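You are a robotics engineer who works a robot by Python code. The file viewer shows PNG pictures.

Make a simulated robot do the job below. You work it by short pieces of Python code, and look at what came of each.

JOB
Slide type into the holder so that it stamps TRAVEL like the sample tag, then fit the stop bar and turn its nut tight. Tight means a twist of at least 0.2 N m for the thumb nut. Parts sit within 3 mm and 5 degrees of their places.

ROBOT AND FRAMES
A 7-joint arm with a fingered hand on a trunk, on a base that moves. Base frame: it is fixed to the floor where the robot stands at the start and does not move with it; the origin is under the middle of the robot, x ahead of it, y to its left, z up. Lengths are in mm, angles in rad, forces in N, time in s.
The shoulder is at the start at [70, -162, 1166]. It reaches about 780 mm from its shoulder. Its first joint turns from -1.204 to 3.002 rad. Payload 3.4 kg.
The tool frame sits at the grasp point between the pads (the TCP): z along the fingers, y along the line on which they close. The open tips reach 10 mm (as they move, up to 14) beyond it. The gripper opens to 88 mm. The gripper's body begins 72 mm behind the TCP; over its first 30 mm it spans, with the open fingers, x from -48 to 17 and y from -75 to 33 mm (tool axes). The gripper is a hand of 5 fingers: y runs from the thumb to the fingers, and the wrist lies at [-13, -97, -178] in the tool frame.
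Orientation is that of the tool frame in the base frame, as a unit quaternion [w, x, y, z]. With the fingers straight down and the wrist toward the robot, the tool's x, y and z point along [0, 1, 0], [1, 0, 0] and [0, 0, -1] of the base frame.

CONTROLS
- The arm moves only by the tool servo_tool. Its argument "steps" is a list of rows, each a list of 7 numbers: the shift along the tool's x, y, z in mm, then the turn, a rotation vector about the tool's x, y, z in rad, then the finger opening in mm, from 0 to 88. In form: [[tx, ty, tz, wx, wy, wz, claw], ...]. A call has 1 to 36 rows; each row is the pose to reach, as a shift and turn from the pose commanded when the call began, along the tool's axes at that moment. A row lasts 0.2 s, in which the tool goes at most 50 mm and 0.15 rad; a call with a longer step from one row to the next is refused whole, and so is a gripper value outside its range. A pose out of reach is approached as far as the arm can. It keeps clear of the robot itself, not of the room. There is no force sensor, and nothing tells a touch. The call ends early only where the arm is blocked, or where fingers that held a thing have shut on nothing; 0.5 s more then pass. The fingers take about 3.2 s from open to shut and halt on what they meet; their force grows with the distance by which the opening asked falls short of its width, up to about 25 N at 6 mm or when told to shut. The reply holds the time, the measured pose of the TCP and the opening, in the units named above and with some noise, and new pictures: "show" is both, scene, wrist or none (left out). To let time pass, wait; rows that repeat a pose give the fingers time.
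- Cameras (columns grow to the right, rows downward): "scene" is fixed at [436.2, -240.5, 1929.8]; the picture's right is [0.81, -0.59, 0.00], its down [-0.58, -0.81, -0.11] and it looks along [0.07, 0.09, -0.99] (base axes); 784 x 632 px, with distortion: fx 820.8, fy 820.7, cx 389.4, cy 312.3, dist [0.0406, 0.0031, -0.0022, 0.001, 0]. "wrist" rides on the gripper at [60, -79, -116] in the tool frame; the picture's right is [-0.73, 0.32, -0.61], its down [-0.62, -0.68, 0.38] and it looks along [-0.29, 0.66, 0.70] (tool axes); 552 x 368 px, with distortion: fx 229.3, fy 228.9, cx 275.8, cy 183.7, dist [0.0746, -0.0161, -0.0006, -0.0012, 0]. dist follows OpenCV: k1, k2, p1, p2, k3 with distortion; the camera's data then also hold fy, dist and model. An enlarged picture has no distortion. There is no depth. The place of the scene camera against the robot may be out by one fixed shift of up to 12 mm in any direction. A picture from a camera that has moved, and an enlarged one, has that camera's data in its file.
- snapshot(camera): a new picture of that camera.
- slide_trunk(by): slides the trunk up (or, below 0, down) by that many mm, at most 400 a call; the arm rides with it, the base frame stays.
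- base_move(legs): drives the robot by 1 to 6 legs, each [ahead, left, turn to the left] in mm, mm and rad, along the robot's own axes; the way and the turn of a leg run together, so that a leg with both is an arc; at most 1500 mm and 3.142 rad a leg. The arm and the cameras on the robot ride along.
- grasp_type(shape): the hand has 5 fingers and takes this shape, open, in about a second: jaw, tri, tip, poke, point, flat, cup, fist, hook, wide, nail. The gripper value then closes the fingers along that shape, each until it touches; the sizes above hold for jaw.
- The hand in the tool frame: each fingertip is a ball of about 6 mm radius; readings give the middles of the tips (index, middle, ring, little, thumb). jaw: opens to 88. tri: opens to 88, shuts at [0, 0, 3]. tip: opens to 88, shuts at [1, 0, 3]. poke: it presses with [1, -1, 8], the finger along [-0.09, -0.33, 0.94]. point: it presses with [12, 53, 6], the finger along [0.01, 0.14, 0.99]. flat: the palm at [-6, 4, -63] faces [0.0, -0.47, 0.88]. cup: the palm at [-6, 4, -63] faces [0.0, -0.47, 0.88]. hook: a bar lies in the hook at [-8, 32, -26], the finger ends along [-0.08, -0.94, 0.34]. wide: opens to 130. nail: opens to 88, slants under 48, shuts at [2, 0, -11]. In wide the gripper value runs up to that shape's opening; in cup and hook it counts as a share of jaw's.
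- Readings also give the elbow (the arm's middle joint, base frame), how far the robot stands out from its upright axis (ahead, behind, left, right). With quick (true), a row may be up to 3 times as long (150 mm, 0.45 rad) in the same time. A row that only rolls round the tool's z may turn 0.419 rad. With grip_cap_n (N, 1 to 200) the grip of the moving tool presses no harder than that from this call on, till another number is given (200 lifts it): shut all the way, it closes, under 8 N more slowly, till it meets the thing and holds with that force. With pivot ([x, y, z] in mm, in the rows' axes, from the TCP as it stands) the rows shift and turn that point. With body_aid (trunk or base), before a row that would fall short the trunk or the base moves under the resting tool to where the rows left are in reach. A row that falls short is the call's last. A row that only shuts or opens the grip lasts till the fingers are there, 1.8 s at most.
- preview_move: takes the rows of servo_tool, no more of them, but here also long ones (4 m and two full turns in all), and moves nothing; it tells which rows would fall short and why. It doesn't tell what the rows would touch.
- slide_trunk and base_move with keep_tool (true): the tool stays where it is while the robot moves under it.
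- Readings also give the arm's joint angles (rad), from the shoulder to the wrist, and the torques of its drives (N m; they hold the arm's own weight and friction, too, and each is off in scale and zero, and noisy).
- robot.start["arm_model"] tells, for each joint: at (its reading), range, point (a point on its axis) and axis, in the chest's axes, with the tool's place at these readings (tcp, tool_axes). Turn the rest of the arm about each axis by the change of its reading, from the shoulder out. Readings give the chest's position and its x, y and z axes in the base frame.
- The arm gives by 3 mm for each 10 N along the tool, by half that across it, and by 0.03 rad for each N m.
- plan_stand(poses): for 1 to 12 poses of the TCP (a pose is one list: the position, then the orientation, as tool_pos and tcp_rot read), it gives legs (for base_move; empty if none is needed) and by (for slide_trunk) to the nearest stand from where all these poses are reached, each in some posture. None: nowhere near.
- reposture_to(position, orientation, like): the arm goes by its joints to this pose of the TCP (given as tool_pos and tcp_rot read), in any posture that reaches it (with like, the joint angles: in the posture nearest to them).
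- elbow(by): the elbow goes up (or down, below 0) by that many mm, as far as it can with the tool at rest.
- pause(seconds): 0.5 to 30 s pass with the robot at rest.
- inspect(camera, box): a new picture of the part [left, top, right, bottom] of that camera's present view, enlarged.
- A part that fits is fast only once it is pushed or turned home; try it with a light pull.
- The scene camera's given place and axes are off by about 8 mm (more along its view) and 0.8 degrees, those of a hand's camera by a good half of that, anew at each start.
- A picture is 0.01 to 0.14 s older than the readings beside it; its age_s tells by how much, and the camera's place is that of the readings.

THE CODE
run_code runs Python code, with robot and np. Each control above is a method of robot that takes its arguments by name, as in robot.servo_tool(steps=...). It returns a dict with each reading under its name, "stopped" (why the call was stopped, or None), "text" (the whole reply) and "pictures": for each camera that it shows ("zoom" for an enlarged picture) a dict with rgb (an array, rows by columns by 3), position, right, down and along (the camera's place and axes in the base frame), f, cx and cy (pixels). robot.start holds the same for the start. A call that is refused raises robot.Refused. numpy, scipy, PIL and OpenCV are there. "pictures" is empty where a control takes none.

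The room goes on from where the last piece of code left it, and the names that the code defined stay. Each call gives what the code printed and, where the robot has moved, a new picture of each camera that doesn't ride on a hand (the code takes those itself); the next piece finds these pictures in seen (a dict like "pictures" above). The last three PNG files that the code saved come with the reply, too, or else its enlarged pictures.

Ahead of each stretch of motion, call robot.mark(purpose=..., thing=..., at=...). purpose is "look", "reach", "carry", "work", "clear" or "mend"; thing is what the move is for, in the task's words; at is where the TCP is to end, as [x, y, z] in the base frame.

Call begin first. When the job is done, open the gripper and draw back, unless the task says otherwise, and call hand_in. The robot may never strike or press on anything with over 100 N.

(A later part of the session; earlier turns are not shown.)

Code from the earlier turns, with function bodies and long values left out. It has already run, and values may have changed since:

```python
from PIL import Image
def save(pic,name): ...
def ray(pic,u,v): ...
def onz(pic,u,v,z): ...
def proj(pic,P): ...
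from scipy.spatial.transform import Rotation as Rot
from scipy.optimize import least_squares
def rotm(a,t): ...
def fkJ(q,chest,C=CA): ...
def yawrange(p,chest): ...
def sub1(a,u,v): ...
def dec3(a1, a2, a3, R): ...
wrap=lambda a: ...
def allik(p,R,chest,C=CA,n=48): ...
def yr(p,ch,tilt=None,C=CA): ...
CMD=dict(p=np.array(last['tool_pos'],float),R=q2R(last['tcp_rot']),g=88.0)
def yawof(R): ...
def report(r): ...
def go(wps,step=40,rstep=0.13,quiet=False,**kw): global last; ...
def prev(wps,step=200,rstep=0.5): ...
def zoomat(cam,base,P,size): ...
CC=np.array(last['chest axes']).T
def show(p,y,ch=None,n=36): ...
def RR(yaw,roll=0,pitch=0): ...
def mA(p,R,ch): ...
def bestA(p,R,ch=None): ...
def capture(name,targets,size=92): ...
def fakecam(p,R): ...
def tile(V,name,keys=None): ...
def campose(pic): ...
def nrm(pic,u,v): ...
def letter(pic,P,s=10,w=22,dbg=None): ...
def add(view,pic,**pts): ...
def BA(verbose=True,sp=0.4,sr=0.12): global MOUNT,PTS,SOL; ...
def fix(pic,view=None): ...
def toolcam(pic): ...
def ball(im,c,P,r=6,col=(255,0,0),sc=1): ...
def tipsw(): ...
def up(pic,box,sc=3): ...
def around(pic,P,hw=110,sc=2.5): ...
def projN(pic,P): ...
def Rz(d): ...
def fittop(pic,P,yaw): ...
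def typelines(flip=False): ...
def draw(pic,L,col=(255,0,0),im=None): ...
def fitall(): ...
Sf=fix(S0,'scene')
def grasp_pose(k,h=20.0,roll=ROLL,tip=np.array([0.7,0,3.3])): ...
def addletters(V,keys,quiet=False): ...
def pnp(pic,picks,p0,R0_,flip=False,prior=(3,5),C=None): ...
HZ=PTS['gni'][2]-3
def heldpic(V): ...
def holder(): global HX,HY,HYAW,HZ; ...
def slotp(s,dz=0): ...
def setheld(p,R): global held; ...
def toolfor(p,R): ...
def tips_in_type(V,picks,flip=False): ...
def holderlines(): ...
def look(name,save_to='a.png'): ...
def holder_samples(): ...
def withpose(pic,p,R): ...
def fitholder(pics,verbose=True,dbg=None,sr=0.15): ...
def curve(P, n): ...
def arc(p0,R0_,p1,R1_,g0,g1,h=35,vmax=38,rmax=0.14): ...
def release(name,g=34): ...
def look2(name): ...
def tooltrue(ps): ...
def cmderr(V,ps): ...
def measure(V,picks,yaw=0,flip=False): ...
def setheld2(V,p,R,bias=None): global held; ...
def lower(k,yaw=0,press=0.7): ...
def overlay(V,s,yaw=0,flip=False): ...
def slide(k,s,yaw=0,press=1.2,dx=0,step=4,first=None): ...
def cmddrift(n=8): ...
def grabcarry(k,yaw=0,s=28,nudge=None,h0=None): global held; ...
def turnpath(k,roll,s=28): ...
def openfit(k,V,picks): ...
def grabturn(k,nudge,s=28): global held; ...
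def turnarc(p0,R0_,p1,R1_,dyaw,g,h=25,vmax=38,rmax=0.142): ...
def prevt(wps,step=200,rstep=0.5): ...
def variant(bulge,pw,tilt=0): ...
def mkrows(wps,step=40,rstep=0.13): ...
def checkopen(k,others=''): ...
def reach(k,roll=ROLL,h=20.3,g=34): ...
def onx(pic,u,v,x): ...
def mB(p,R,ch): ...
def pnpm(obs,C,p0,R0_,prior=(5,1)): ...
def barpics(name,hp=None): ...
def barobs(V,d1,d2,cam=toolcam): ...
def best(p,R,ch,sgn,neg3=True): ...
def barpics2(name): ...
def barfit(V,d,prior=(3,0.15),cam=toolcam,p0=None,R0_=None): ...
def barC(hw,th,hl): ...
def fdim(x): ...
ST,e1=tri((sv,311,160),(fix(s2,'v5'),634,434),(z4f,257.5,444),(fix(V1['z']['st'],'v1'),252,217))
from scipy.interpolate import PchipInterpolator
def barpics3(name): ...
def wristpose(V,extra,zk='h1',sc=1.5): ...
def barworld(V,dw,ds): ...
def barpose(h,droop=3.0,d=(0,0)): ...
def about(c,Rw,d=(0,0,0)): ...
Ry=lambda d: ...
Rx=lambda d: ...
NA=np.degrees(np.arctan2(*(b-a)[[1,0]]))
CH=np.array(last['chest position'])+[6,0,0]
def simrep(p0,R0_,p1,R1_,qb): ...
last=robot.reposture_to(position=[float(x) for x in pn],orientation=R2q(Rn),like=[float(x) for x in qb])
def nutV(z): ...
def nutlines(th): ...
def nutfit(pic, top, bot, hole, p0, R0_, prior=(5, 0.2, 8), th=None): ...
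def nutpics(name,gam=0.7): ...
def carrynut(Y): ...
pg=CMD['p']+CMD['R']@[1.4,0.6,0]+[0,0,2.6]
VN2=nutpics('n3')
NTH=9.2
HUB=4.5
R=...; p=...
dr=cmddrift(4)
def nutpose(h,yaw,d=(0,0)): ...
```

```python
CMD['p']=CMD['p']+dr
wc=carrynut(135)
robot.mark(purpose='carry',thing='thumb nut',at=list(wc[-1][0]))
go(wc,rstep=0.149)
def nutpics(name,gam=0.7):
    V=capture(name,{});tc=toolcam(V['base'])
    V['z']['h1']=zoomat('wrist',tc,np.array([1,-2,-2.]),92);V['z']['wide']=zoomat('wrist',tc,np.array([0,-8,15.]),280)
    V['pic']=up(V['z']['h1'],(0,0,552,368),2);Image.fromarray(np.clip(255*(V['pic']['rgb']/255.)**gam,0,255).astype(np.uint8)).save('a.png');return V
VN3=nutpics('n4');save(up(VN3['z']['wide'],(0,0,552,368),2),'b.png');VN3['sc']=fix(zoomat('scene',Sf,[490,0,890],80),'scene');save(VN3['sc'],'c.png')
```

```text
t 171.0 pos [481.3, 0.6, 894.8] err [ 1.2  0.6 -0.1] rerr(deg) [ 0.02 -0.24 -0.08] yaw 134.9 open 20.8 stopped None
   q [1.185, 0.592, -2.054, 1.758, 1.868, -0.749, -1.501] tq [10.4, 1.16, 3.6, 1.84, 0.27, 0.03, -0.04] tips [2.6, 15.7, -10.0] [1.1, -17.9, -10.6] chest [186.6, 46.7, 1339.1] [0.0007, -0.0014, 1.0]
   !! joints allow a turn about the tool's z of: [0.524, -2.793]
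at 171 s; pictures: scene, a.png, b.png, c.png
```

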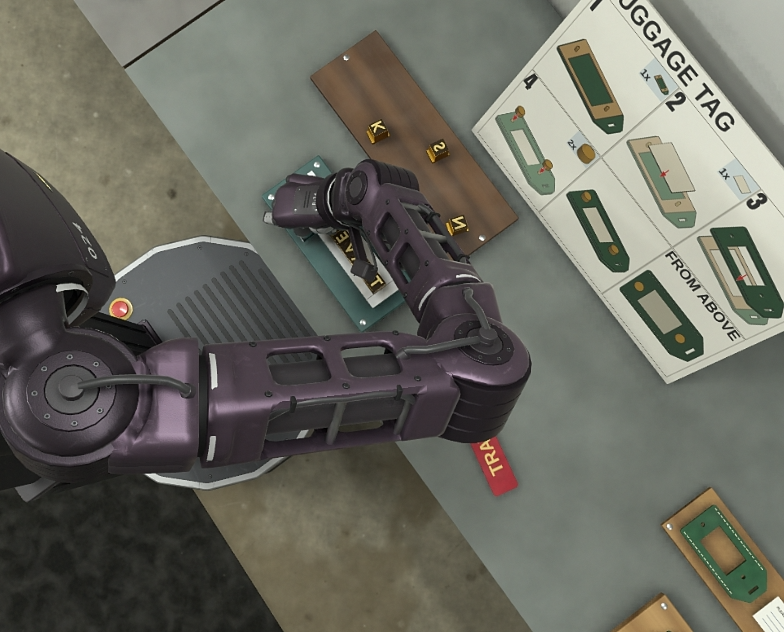

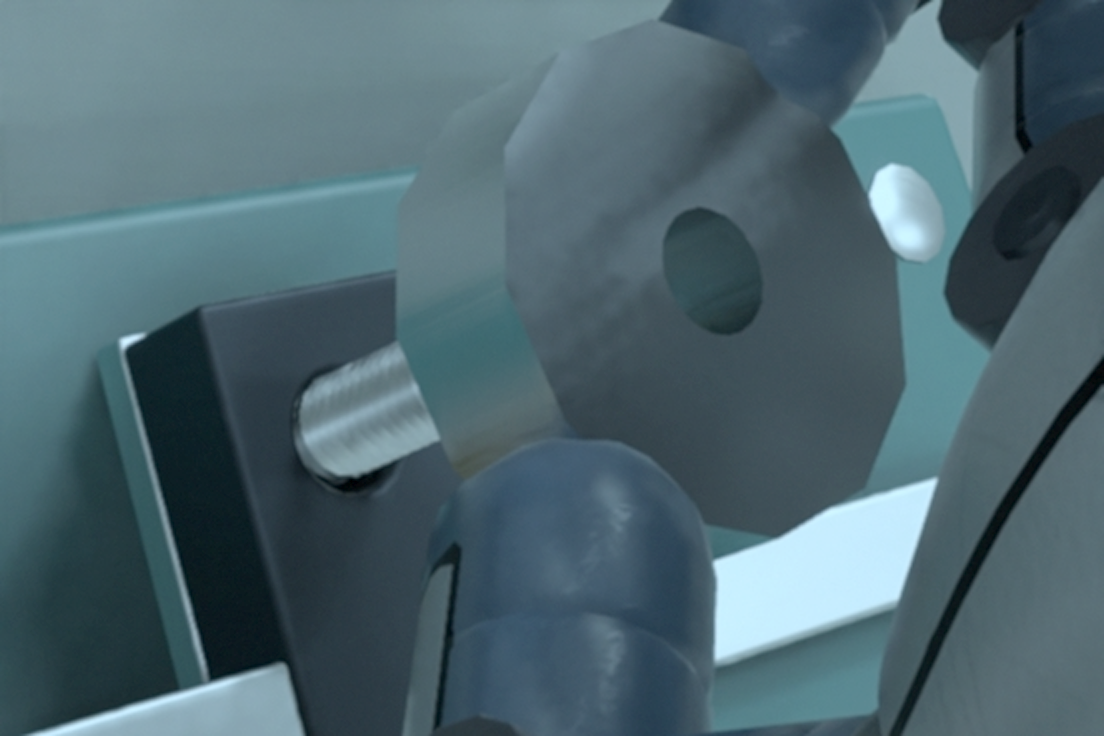

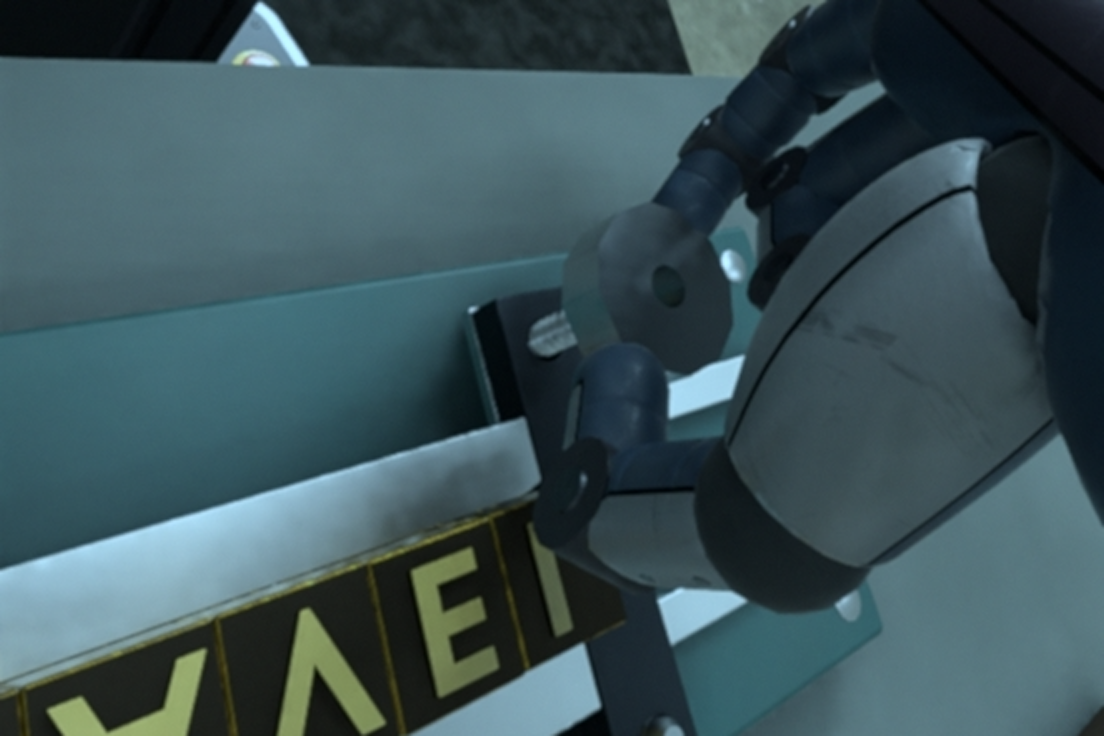

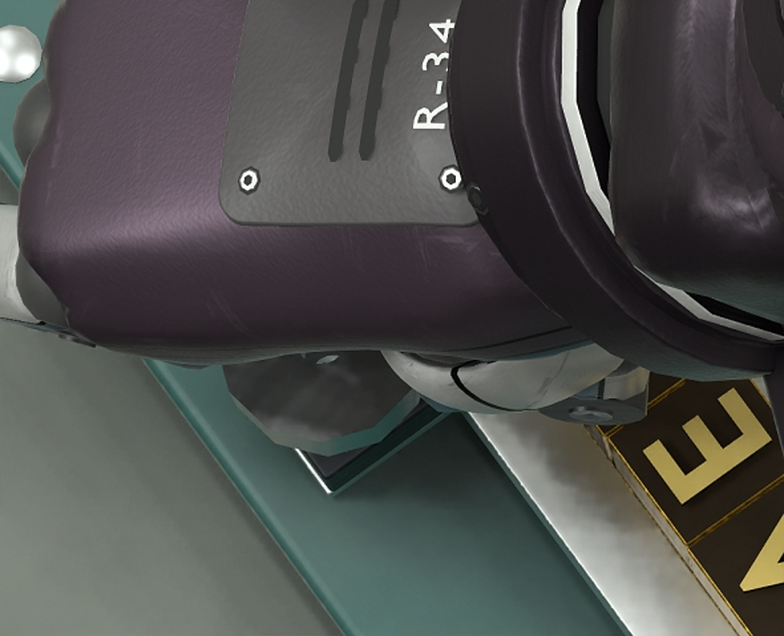

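```python
V=VN3;ps=wristpose(V,[(PTS['pb'],(121,340)),(PTS['lno'],(286,662)),(PTS['r2'],(907,213))],sc=2);V['ps']=ps;cmderr(V,ps)
pic=withpose(V['pic'],*ps)
p,R=nutfit(pic,[(655,19),(558,55),(504,150),(508,288),(777,538),(866,487),(906,384)],[(452,113),(398,207),(397,340)],(713,271),ST+[0,0,10],Rz(135),prior=(5,5,8),th=0.2)
print('disc base - stud top',p-ST,'axis',R[:,2]);pt,Rt=tooltrue(ps);print('index',R.T@(pt+Rt@V['tips'][0]-p),'thumb',R.T@(pt+Rt@V['tips'][4]-p))
sc=up(V['sc'],(190,300,470,520),3);Image.fromarray(draw(sc,nutlines(NTH)@R.T+p)).save('a.png')
```

```text
cam corr [ 0.35  0.51 -3.37] [10.55 -0.   -0.18] n 87 med res mm 0.24
check px [[21.7, -9.0], [34.7, -8.6], [-45.0, 17.5]]
shift [-0.932  9.553 -7.175] [  3.5 -11.4  23.1   2.5 -39.7  13.7]
n4 true-cmd [  0.46   5.76 -10.2 ] [10.5  -0.04 -0.19]
nut base [479.42   3.94 890.19] rot [-6.93 -8.34 -5.38] th 9.29 rms 1.35
disc base - stud top [-0.585  5.338 -0.505] axis [ 0.008 -0.188  0.982]
index [15.149  2.631  4.441] thumb [-18.176  -1.942   4.702]
at 171 s; pictures: a.png
```

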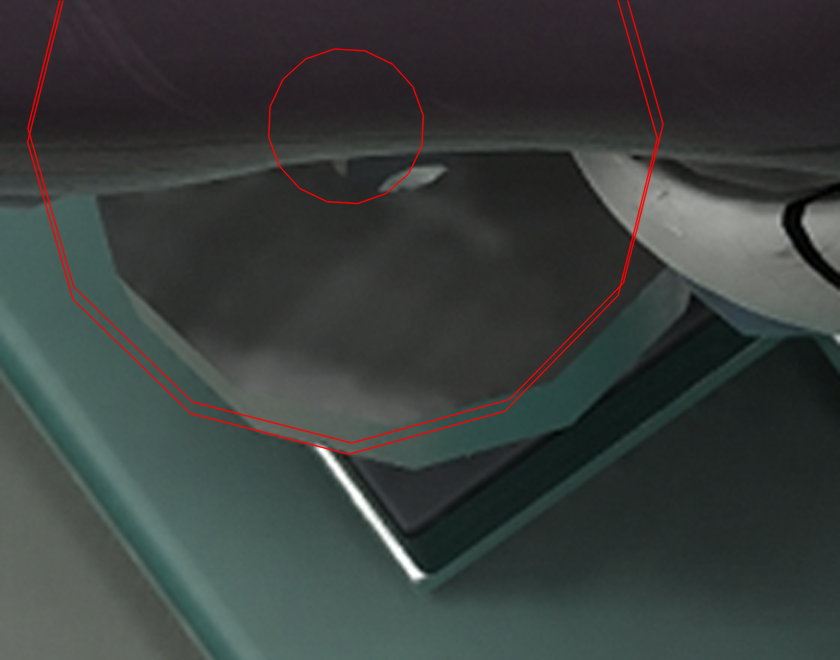

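```python
def manpose(V,obs):
    p0,R0_=campose(fix(V['base']))
    def pose(x):E=Rot.from_rotvec(np.radians(x[3:])).as_matrix();return ST+E@(p0-ST)+x[:3],E@R0_
    def f(x):
        ps=pose(x);return np.concatenate([(proj(withpose(pc,*ps),P)-uv)/pc['f']*160/0.15 for pc,P,uv in obs]+[x[:3]/1.2,x[3:]/0.15])
    s=least_squares(f,np.zeros(6));print('cam corr',s.x.round(2),'res mm',(s.fun[:-6]*0.15).round(2));return pose(s.x)
w2_=up(V['z']['wide'],(0,0,552,368),2)
scb=fix(zoomat('scene',Sf,[513,-50,885],150),'scene');BARNR=onz(scb,164.5,290,HZ+11.2);print(BARNR)
ps=manpose(V,[(V['pic'],PTS['pb'],(121,340)),(V['pic'],PTS['lno'],(286,662)),(V['pic'],PTS['r2'],(907,213)),(w2_,PTS['r1'],(847,604)),(V['pic'],BARNR,(203,308))]);V['ps']=ps;cmderr(V,ps)
pic=withpose(V['pic'],*ps)
p,R=nutfit(pic,[(655,19),(558,55),(504,150),(508,288),(777,538),(866,487),(906,384)],[(452,113),(398,207),(397,340)],(713,271),ST+[0,0,10],Rz(135),prior=(5,5,8),th=0.2)
print('disc base - stud top',p-ST,'axis',R[:,2])
Image.fromarray(draw(sc,nutlines(NTH)@R.T+p)).save('a.png')
Image.fromarray(draw(pic,np.vstack([nutlines(NTH)@R.T+p,[[ST-[0,0,12.3],ST+[0,0,20]]]]))).save('b.png')
```

```text
[472.184  -9.226 878.346]
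cam corr [ 0.56  0.23  0.59  0.24 -0.01  0.23] res mm [ 0.07 -0.15 -0.29  0.15  0.11  0.02  0.13 -0.24  0.07  0.17]
n4 true-cmd [ 1.57  0.86 -0.65] [ 0.19 -0.05  0.22]
nut base [480.51   0.13 899.9 ] rot [-0.05 -0.82 -5.05] th 9.31 rms 1.34
disc base - stud top [0.511 1.528 9.196] axis [ 0.009 -0.011  1.   ]
at 171 s; pictures: a.png, b.png
```

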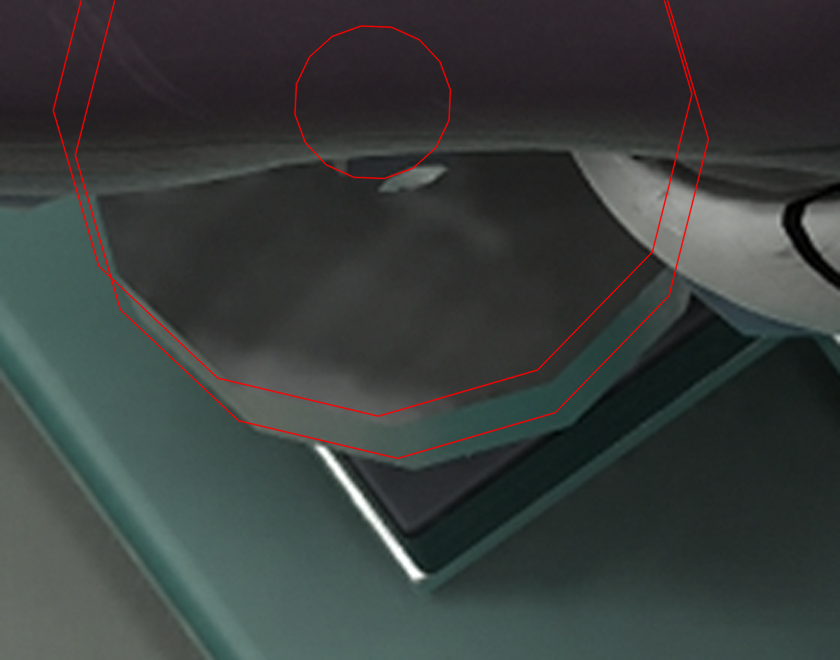

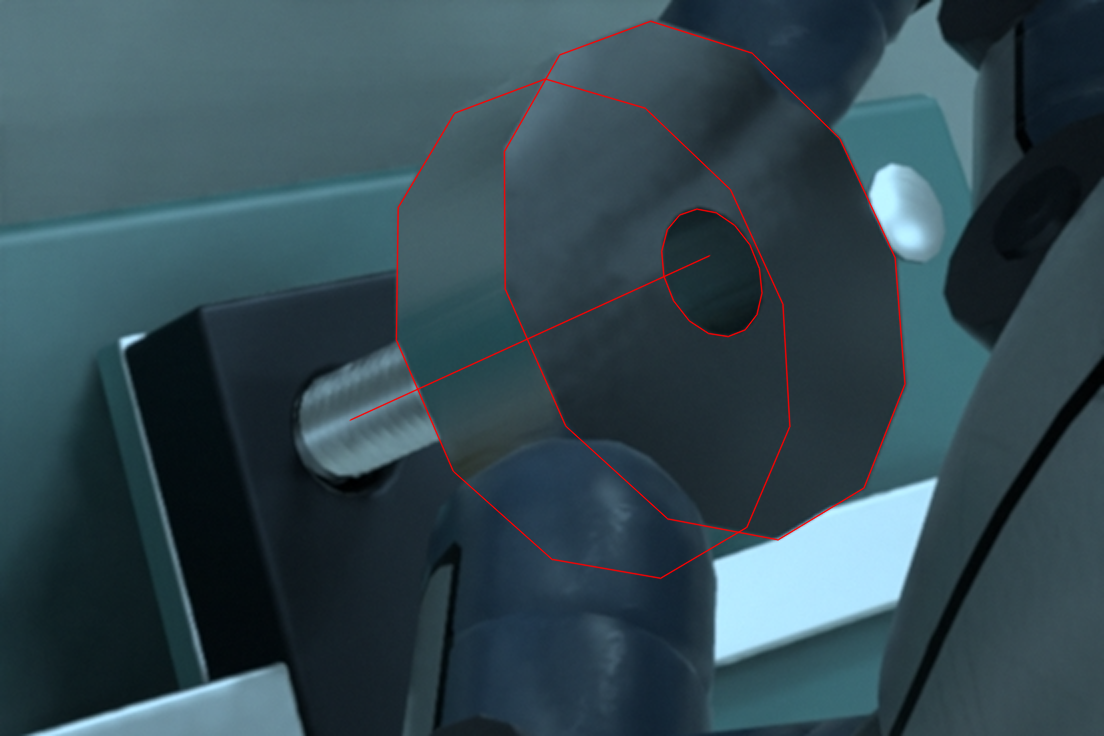

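```python
pN=ST+[0.75,0.45,10.3];Rl=R@Rz(5.05);setheld(pN,Rl);free=np.array(last['joint torques'])
b=nutpose(-2.5,135)
robot.mark(purpose='carry',thing='thumb nut',at=list(b[0]))
go([nutpose(3,135)+(0,1.6),b+(0,1.4)])
def wrench(r,free):
    q=np.array(r['joint angles']);_,_,J,_=fkJ(q,CH,CC);J=np.vstack([J[:3]/1000,J[3:]/200]);W=1/np.array([.4,.4,.2,.3,.04,.05,.025])
    w=np.linalg.lstsq(J.T*W[:,None],(np.array(r['joint torques'])-free)*W,rcond=None)[0];print('wrench on world',w.round(2));return w
wrench(last,free)
VN4=nutpics('n5');VN4['sc']=fix(zoomat('scene',Sf,[490,0,890],80),'scene')
sc=up(VN4['sc'],(190,300,470,520),3);Image.fromarray(draw(sc,nutlines(NTH)@Rz(130).T+ST+[0,0,2])).save('c.png')
```

```text
held [ 0.223 -1.035 -6.099]
t 172.6 pos [480.4, -0.0, 886.8] err [1.  0.5 0.2] rerr(deg) [ 0.38  0.03 -0.08] yaw 134.9 open 20.8 stopped None
   q [1.187, 0.574, -2.084, 1.745, 1.868, -0.717, -1.504] tq [10.54, 1.03, 2.86, 2.27, 0.22, 0.17, -0.01] tips [2.6, 15.7, -10.0] [1.1, -17.9, -10.6] chest [186.7, 46.8, 1338.7] [0.0008, -0.0014, 1.0]
   !! joints allow a turn about the tool's z of: [0.524, -2.793]
wrench on world [-3.11 -0.74  0.25  0.1  -0.72 -0.36]
at 173 s; pictures: scene, a.png, c.png
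```

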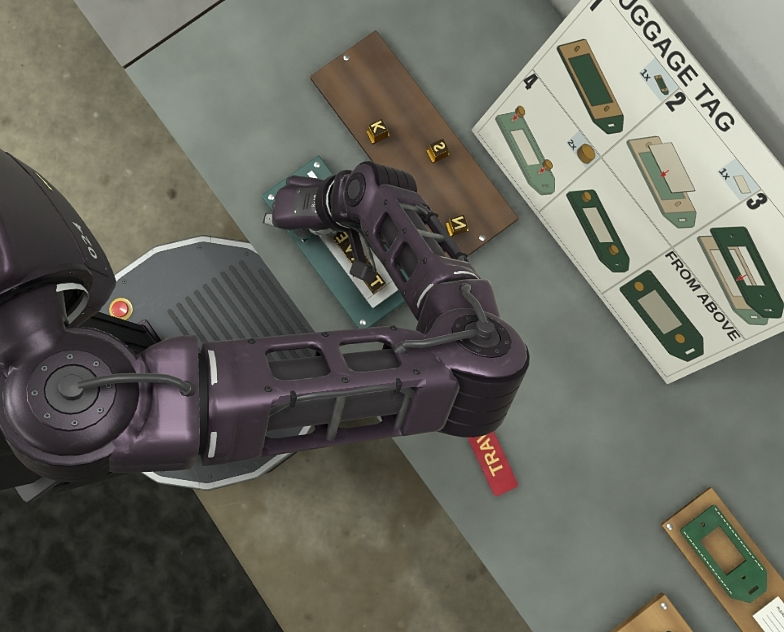

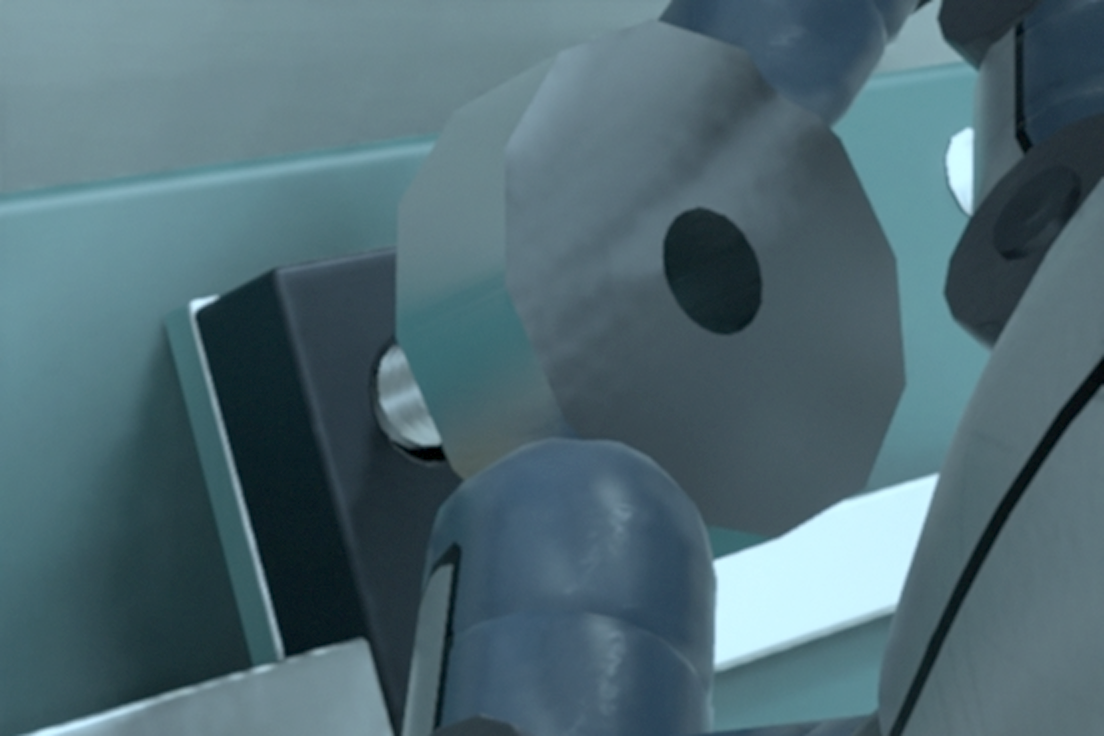

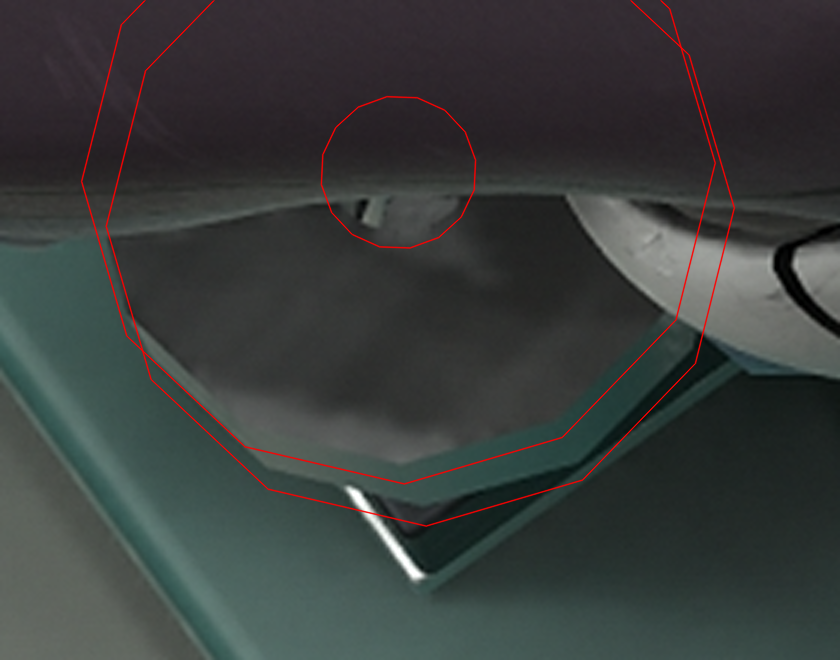

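```python
setheld(ST+[0.4,0.6,2],Rz(135));free=np.array(last['joint torques'])
b=nutpose(-5,115)
robot.mark(purpose='work',thing='thumb nut',at=list(b[0]))
go([nutpose(-3,128)+(0,2),nutpose(-4,121)+(0,2),b+(0,2)],rstep=0.149);wrench(last,free)
def nutlook(name,hz,yaw):
    V=nutpics(name);V['sc']=fix(zoomat('scene',Sf,[490,0,890],80),'scene')
    V['scu']=up(V['sc'],(190,280,470,520),3);Image.fromarray(draw(V['scu'],nutlines(NTH)@Rz(yaw).T+ST+[0,0,hz])).save('c.png');return V
VN5=nutlook('n6',-0.5,110)
```

```text
held [-0.485 -0.894 -6.099]
t 173.6 pos [478.6, -1.0, 884.0] err [-0.6 -0.2 -0.1] rerr(deg) [0.1  0.55 0.18] yaw 115.2 open 20.8 stopped None
   q [1.182, 0.656, -2.126, 1.834, 1.703, -0.483, -1.124] tq [9.42, 1.4, 2.85, 2.17, 0.28, 0.18, -0.04] tips [2.6, 15.7, -10.0] [0.8, -18.3, -12.9] chest [186.6, 46.5, 1338.7] [0.0007, -0.0015, 1.0]
   !! joints allow a turn about the tool's z of: [0.175, -3.142]
wrench on world [ 0.38 -0.37 -1.58  0.36  0.26  0.08]
at 174 s; pictures: scene, a.png, c.png
```

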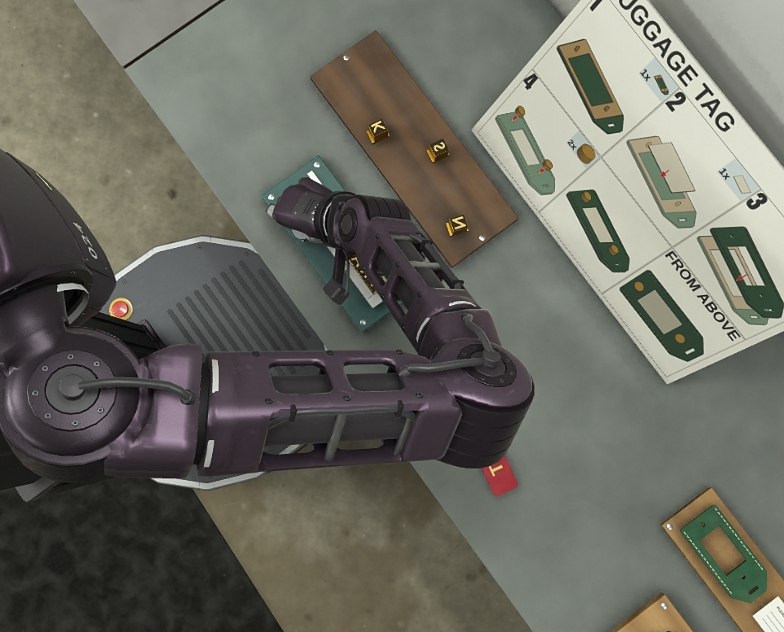

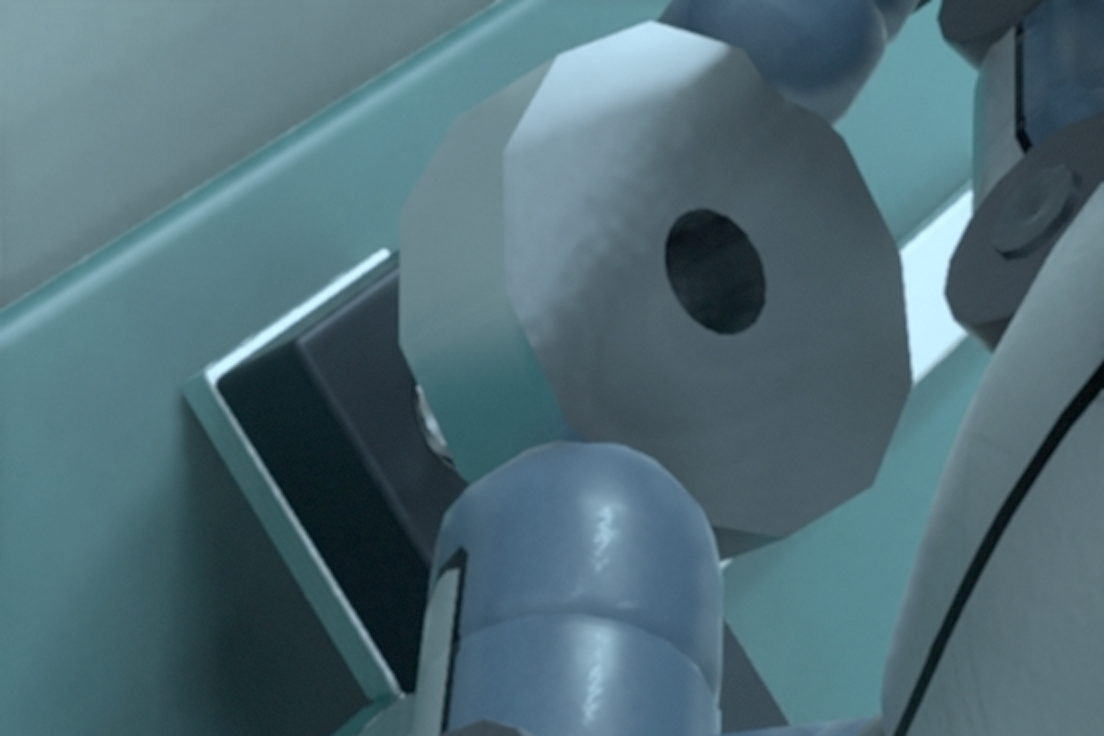

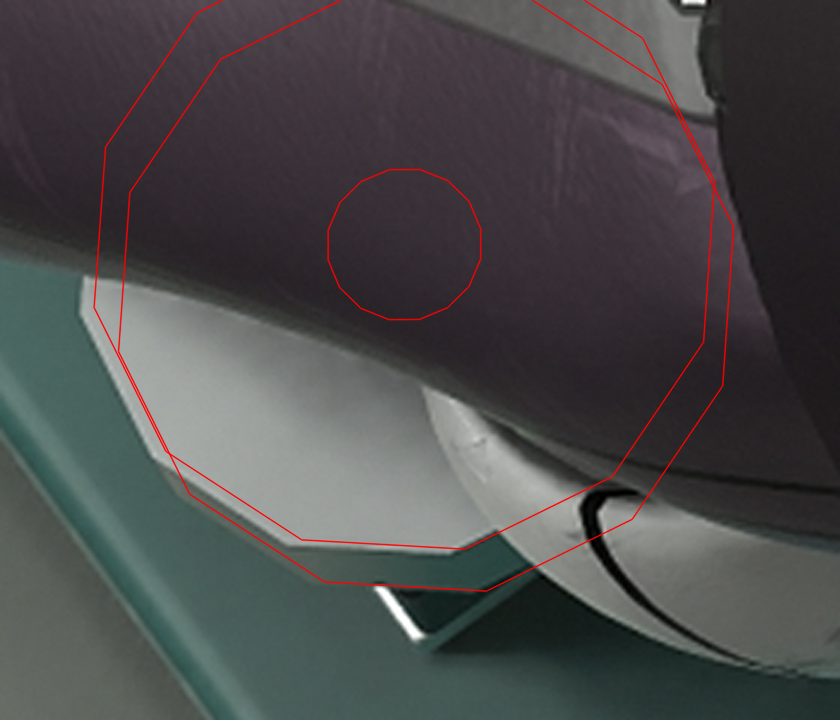

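```python
setheld(ST+[-0.4,0.15,-0.5],Rz(115));free=np.array(last['joint torques']);q_0=np.array(last['joint angles']);c_0=np.array(last['chest position'])
b=nutpose(-8,115)
robot.mark(purpose='work',thing='thumb nut',at=list(b[0]))
go([b+(0,1.1)],rstep=0.149);wrench(last,free)
print('fk delta',fkJ(np.array(last['joint angles']),np.array(last['chest position']),CC)[0]-fkJ(q_0,c_0,CC)[0])
VN6=nutlook('n7',-3.5,110)
```

```text
held [-0.185 -0.589 -6.097]
t 174.5 pos [480.6, -0.8, 880.4] err [ 1.   0.1 -0.7] rerr(deg) [-0.14  0.03  0.29] yaw 115.3 open 21.1 stopped None
   q [1.176, 0.649, -2.129, 1.826, 1.689, -0.476, -1.119] tq [9.31, 0.66, 3.08, 1.95, 0.27, 0.16, -0.05] tips [2.6, 15.7, -10.0] [0.8, -18.3, -12.9] chest [186.5, 46.6, 1338.7] [0.0007, -0.0015, 1.0]
   !! joints allow a turn about the tool's z of: [0.175, -3.142]
wrench on world [ 1.66  2.27 -1.81 -0.27  0.39  0.27]
fk delta [ 0.239  0.74  -3.557]
at 175 s; pictures: scene, a.png, c.png
```

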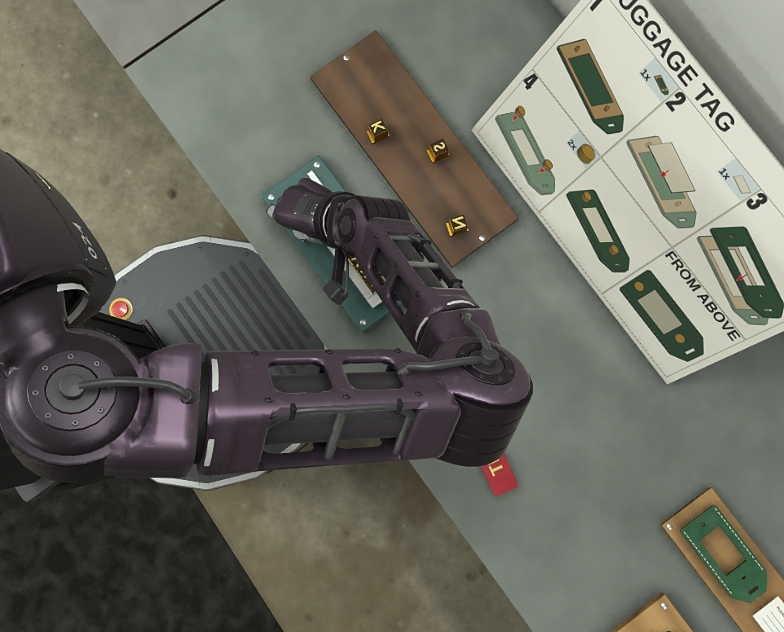

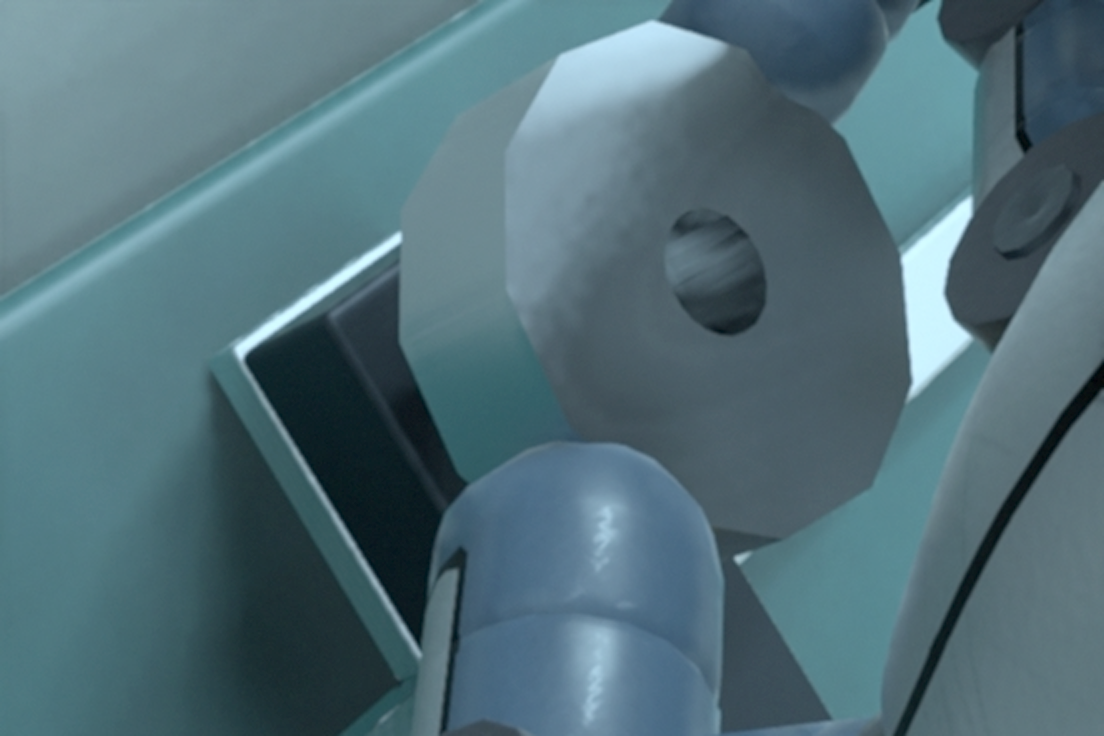

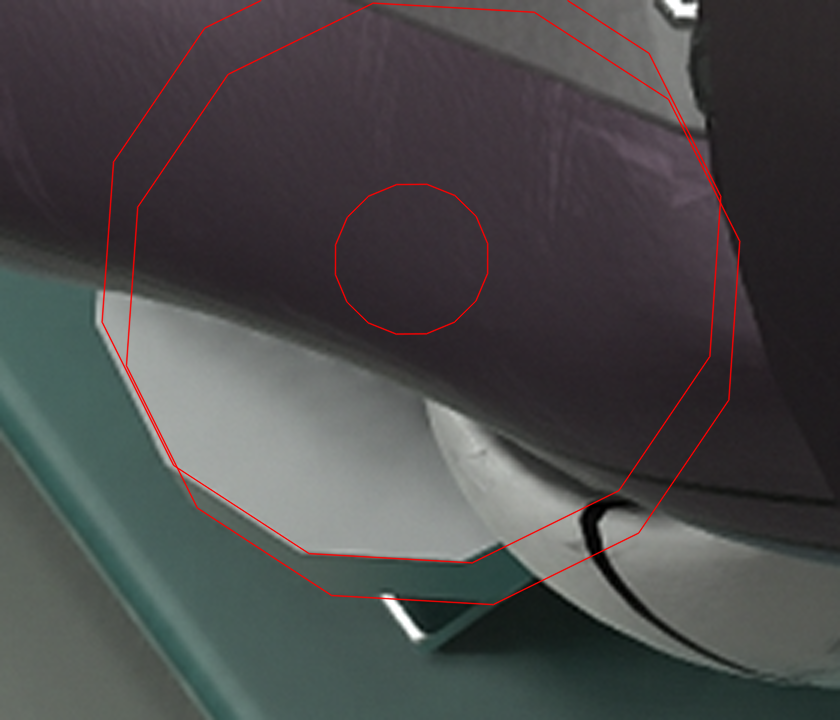

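```python
free=np.array(last['joint torques']);q_0=np.array(last['joint angles']);c_0=np.array(last['chest position'])
b=nutpose(-11,113)
robot.mark(purpose='work',thing='thumb nut',at=list(b[0]))
go([b+(0,1.1)],rstep=0.149);wrench(last,free)
print('fk delta',fkJ(np.array(last['joint angles']),np.array(last['chest position']),CC)[0]-fkJ(q_0,c_0,CC)[0])
VN7=nutlook('n8',-6.5,108)
```

```text
t 175.3 pos [479.0, -1.0, 879.0] err [-0.6 -0.1  0.9] rerr(deg) [ 0.11 -0.03  0.18] yaw 113.2 open 21.8 stopped None
   q [1.185, 0.644, -2.159, 1.827, 1.681, -0.431, -1.082] tq [7.71, 0.79, 2.21, 2.54, 0.21, 0.2, -0.04] tips [1.9, 15.7, -11.4] [0.8, -18.3, -12.9] chest [187.8, 46.7, 1340.0] [0.0009, -0.002, 1.0]
   !! joints allow a turn about the tool's z of: [0.0, -3.142]
wrench on world [-4.29 -0.07 -1.16  0.03 -0.83 -0.45]
fk delta [ 0.555  0.502 -1.373]
at 175 s; pictures: scene, a.png, c.png
```

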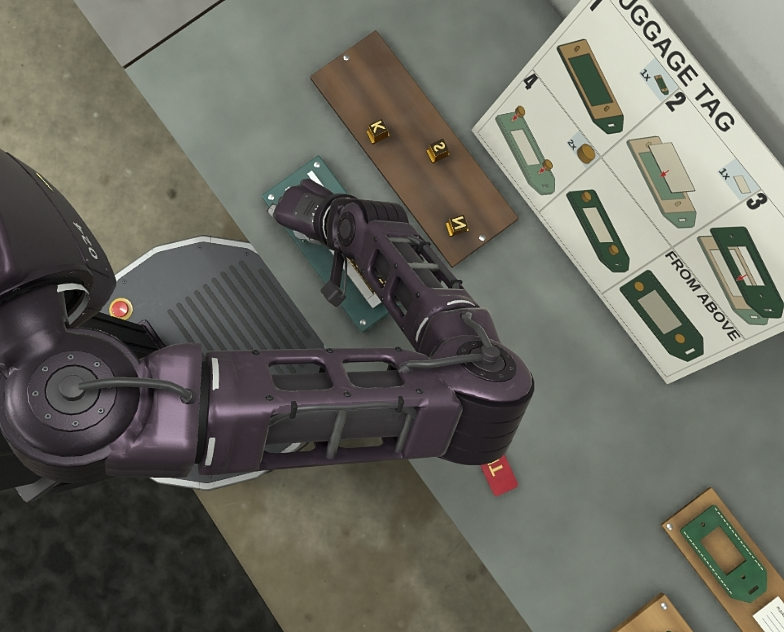

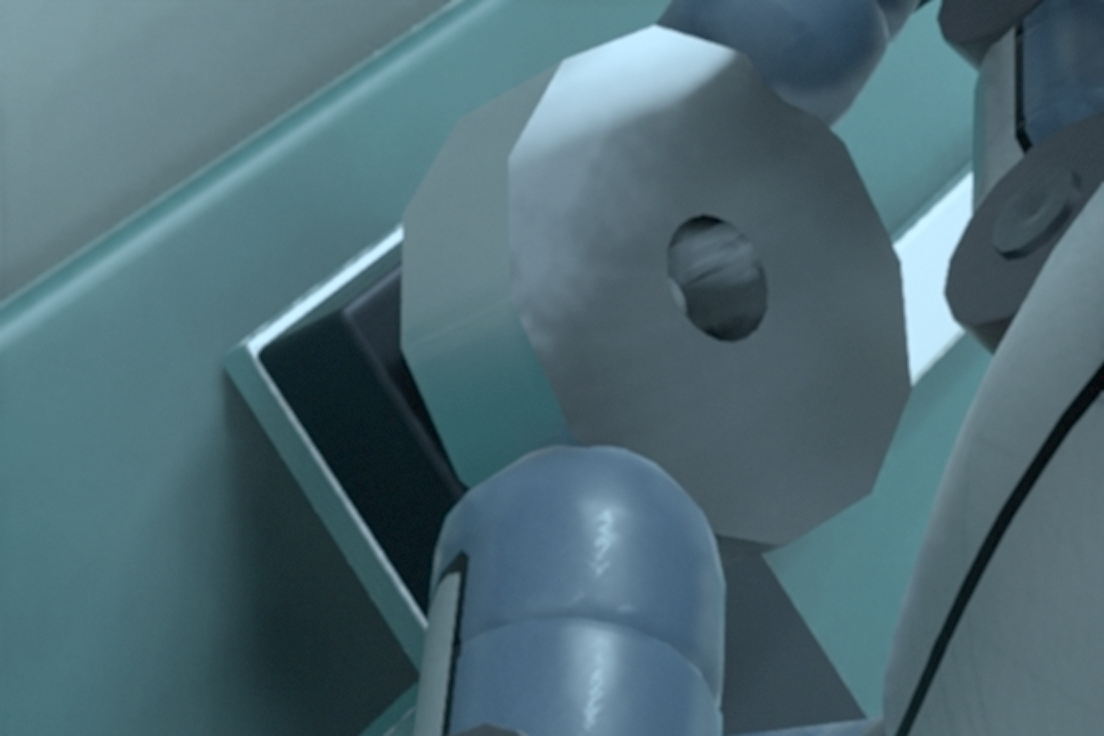

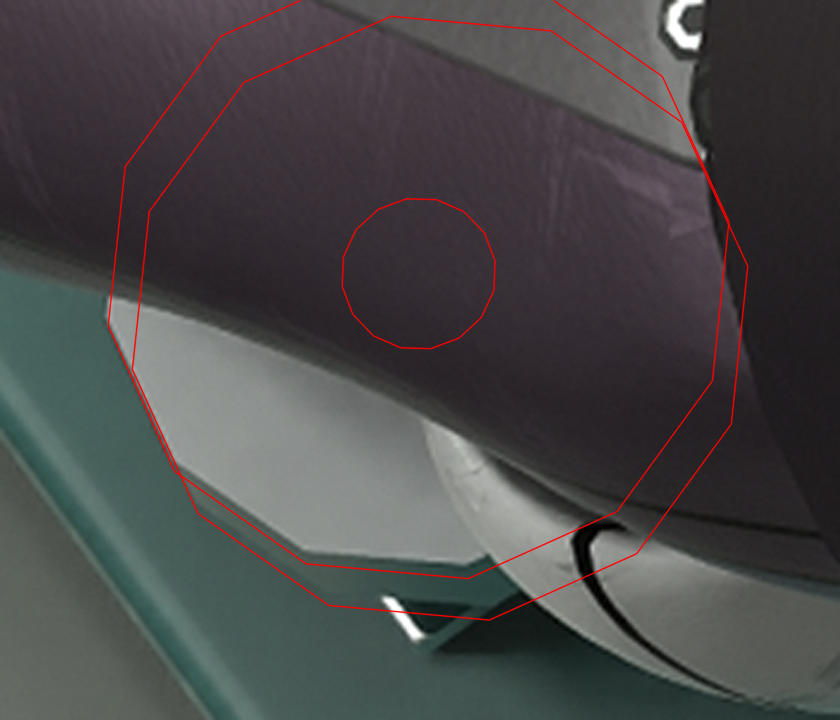

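```python
def nutmeasure(V,top,bot,hole,refs,yaw,hz=-5):
    ps=manpose(V,[(V['pic'],P,uv) for P,uv in refs]);V['ps']=ps;cmderr(V,ps);pic=withpose(V['pic'],*ps)
    p,R=nutfit(pic,top,bot,hole,ST+[0,0,hz],Rz(yaw),prior=(5,5,20),th=0.1)
    o,d=ray(pic,*hole);A=np.c_[d,[0,0,-1]];t=np.linalg.lstsq(A,ST-o,rcond=None)[0]
    print('disc base - stud top',(p-ST).round(2),'axis',R[:,2],'| on-axis disc base %.2f miss %.2f'%(t[1]-NTH,np.linalg.norm(A@t-(ST-o))),'nut yaw',Rot.from_matrix(R).as_euler('zyx',degrees=True)[0].round(1))
    pt,Rt=tooltrue(ps);print('tips',pt+Rt@V['tips'][0]-ST,pt+Rt@V['tips'][4]-ST);return p,R
nutmeasure(VN7,[(655,24),(561,61),(508,158),(782,546),(870,493),(911,385),(900,263)],[(402,346),(455,122)],(718,277),[(PTS['pb'],(244,343)),(BARNR,(343,310))],108)
for ye in (30,15,5):print(ye,prevt([nutpose(-11,y)+(0,) for y in np.linspace(113,ye,13)[1:]]))
```

```text
cam corr [2.19 0.83 0.59 0.02 0.   0.  ] res mm [ 0.08 -0.11 -0.04  0.12]
n8 true-cmd [ 1.9  -0.27  2.67] [0.15 0.15 0.19]
nut base [480.52  -1.44 886.54] rot [-0.1  -0.07  0.1 ] th 9.24 rms 1.49
disc base - stud top [ 0.52 -0.04 -4.16] axis [-0.001 -0.002  1.   ] | on-axis disc base -3.96 miss 0.52 nut yaw 108.1
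tips [-6.38  13.822  1.643] [  8.027 -17.009   2.796]
30 (12, 'every row is in reach')
15 (12, 'every row is in reach')
5 (12, 'every row is in reach')
at 175 s; pictures: scene
```

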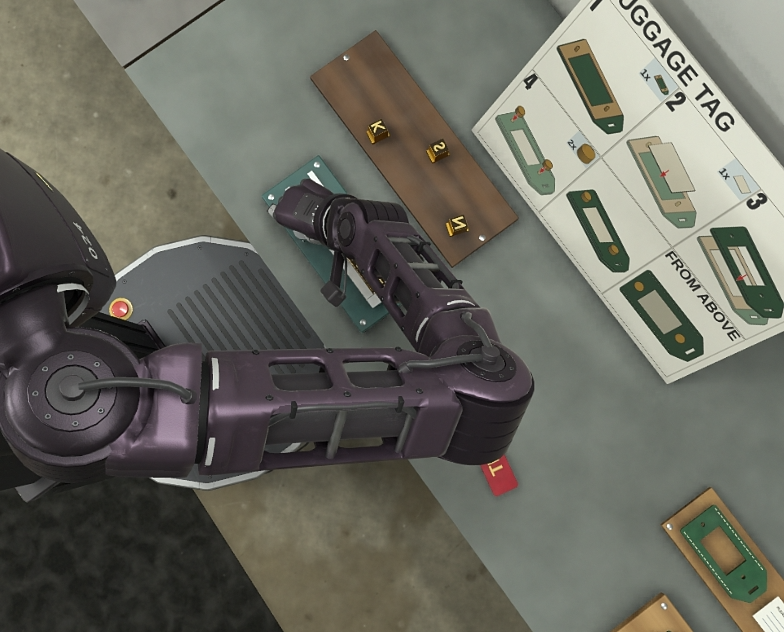

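```python
CST=ST-[1.3,0.2,0]
def turn(dy,dz=0,g=None,rstep=0.145,**kw):
    n=int(np.ceil(abs(np.radians(dy))/rstep));return go([about(CST,Rz(dy*(i+1)/n),(0,0,dz*(i+1)/n))+(g,) for i in range(n)],rstep=0.149,**kw)
robot.mark(purpose='work',thing='thumb nut',at=list(about(CST,Rz(-95))[0]))
turn(-95,0)
VN8=nutpics('n9');save(up(VN8['z']['wide'],(0,0,552,368),2),'b.png')
```

```text
t 178.1 pos [478.6, -3.4, 878.6] err [-0.7 -0.9  0.5] rerr(deg) [ 0.1  -0.02 -0.18] yaw 17.8 open 21.4 stopped None
   q [0.105, 0.677, -1.161, 2.159, -0.197, -1.182, 1.031] tq [1.98, 1.21, 0.62, 5.42, 0.05, 0.62, 0.04] tips [1.8, 17.3, -10.0] [0.8, -18.3, -12.9] chest [185.0, 45.7, 1340.1] [-0.0003, -0.0016, 1.0]
   !! joints allow a turn about the tool's z of: [0.698, -1.396]
at 178 s; pictures: scene, a.png, b.png
```

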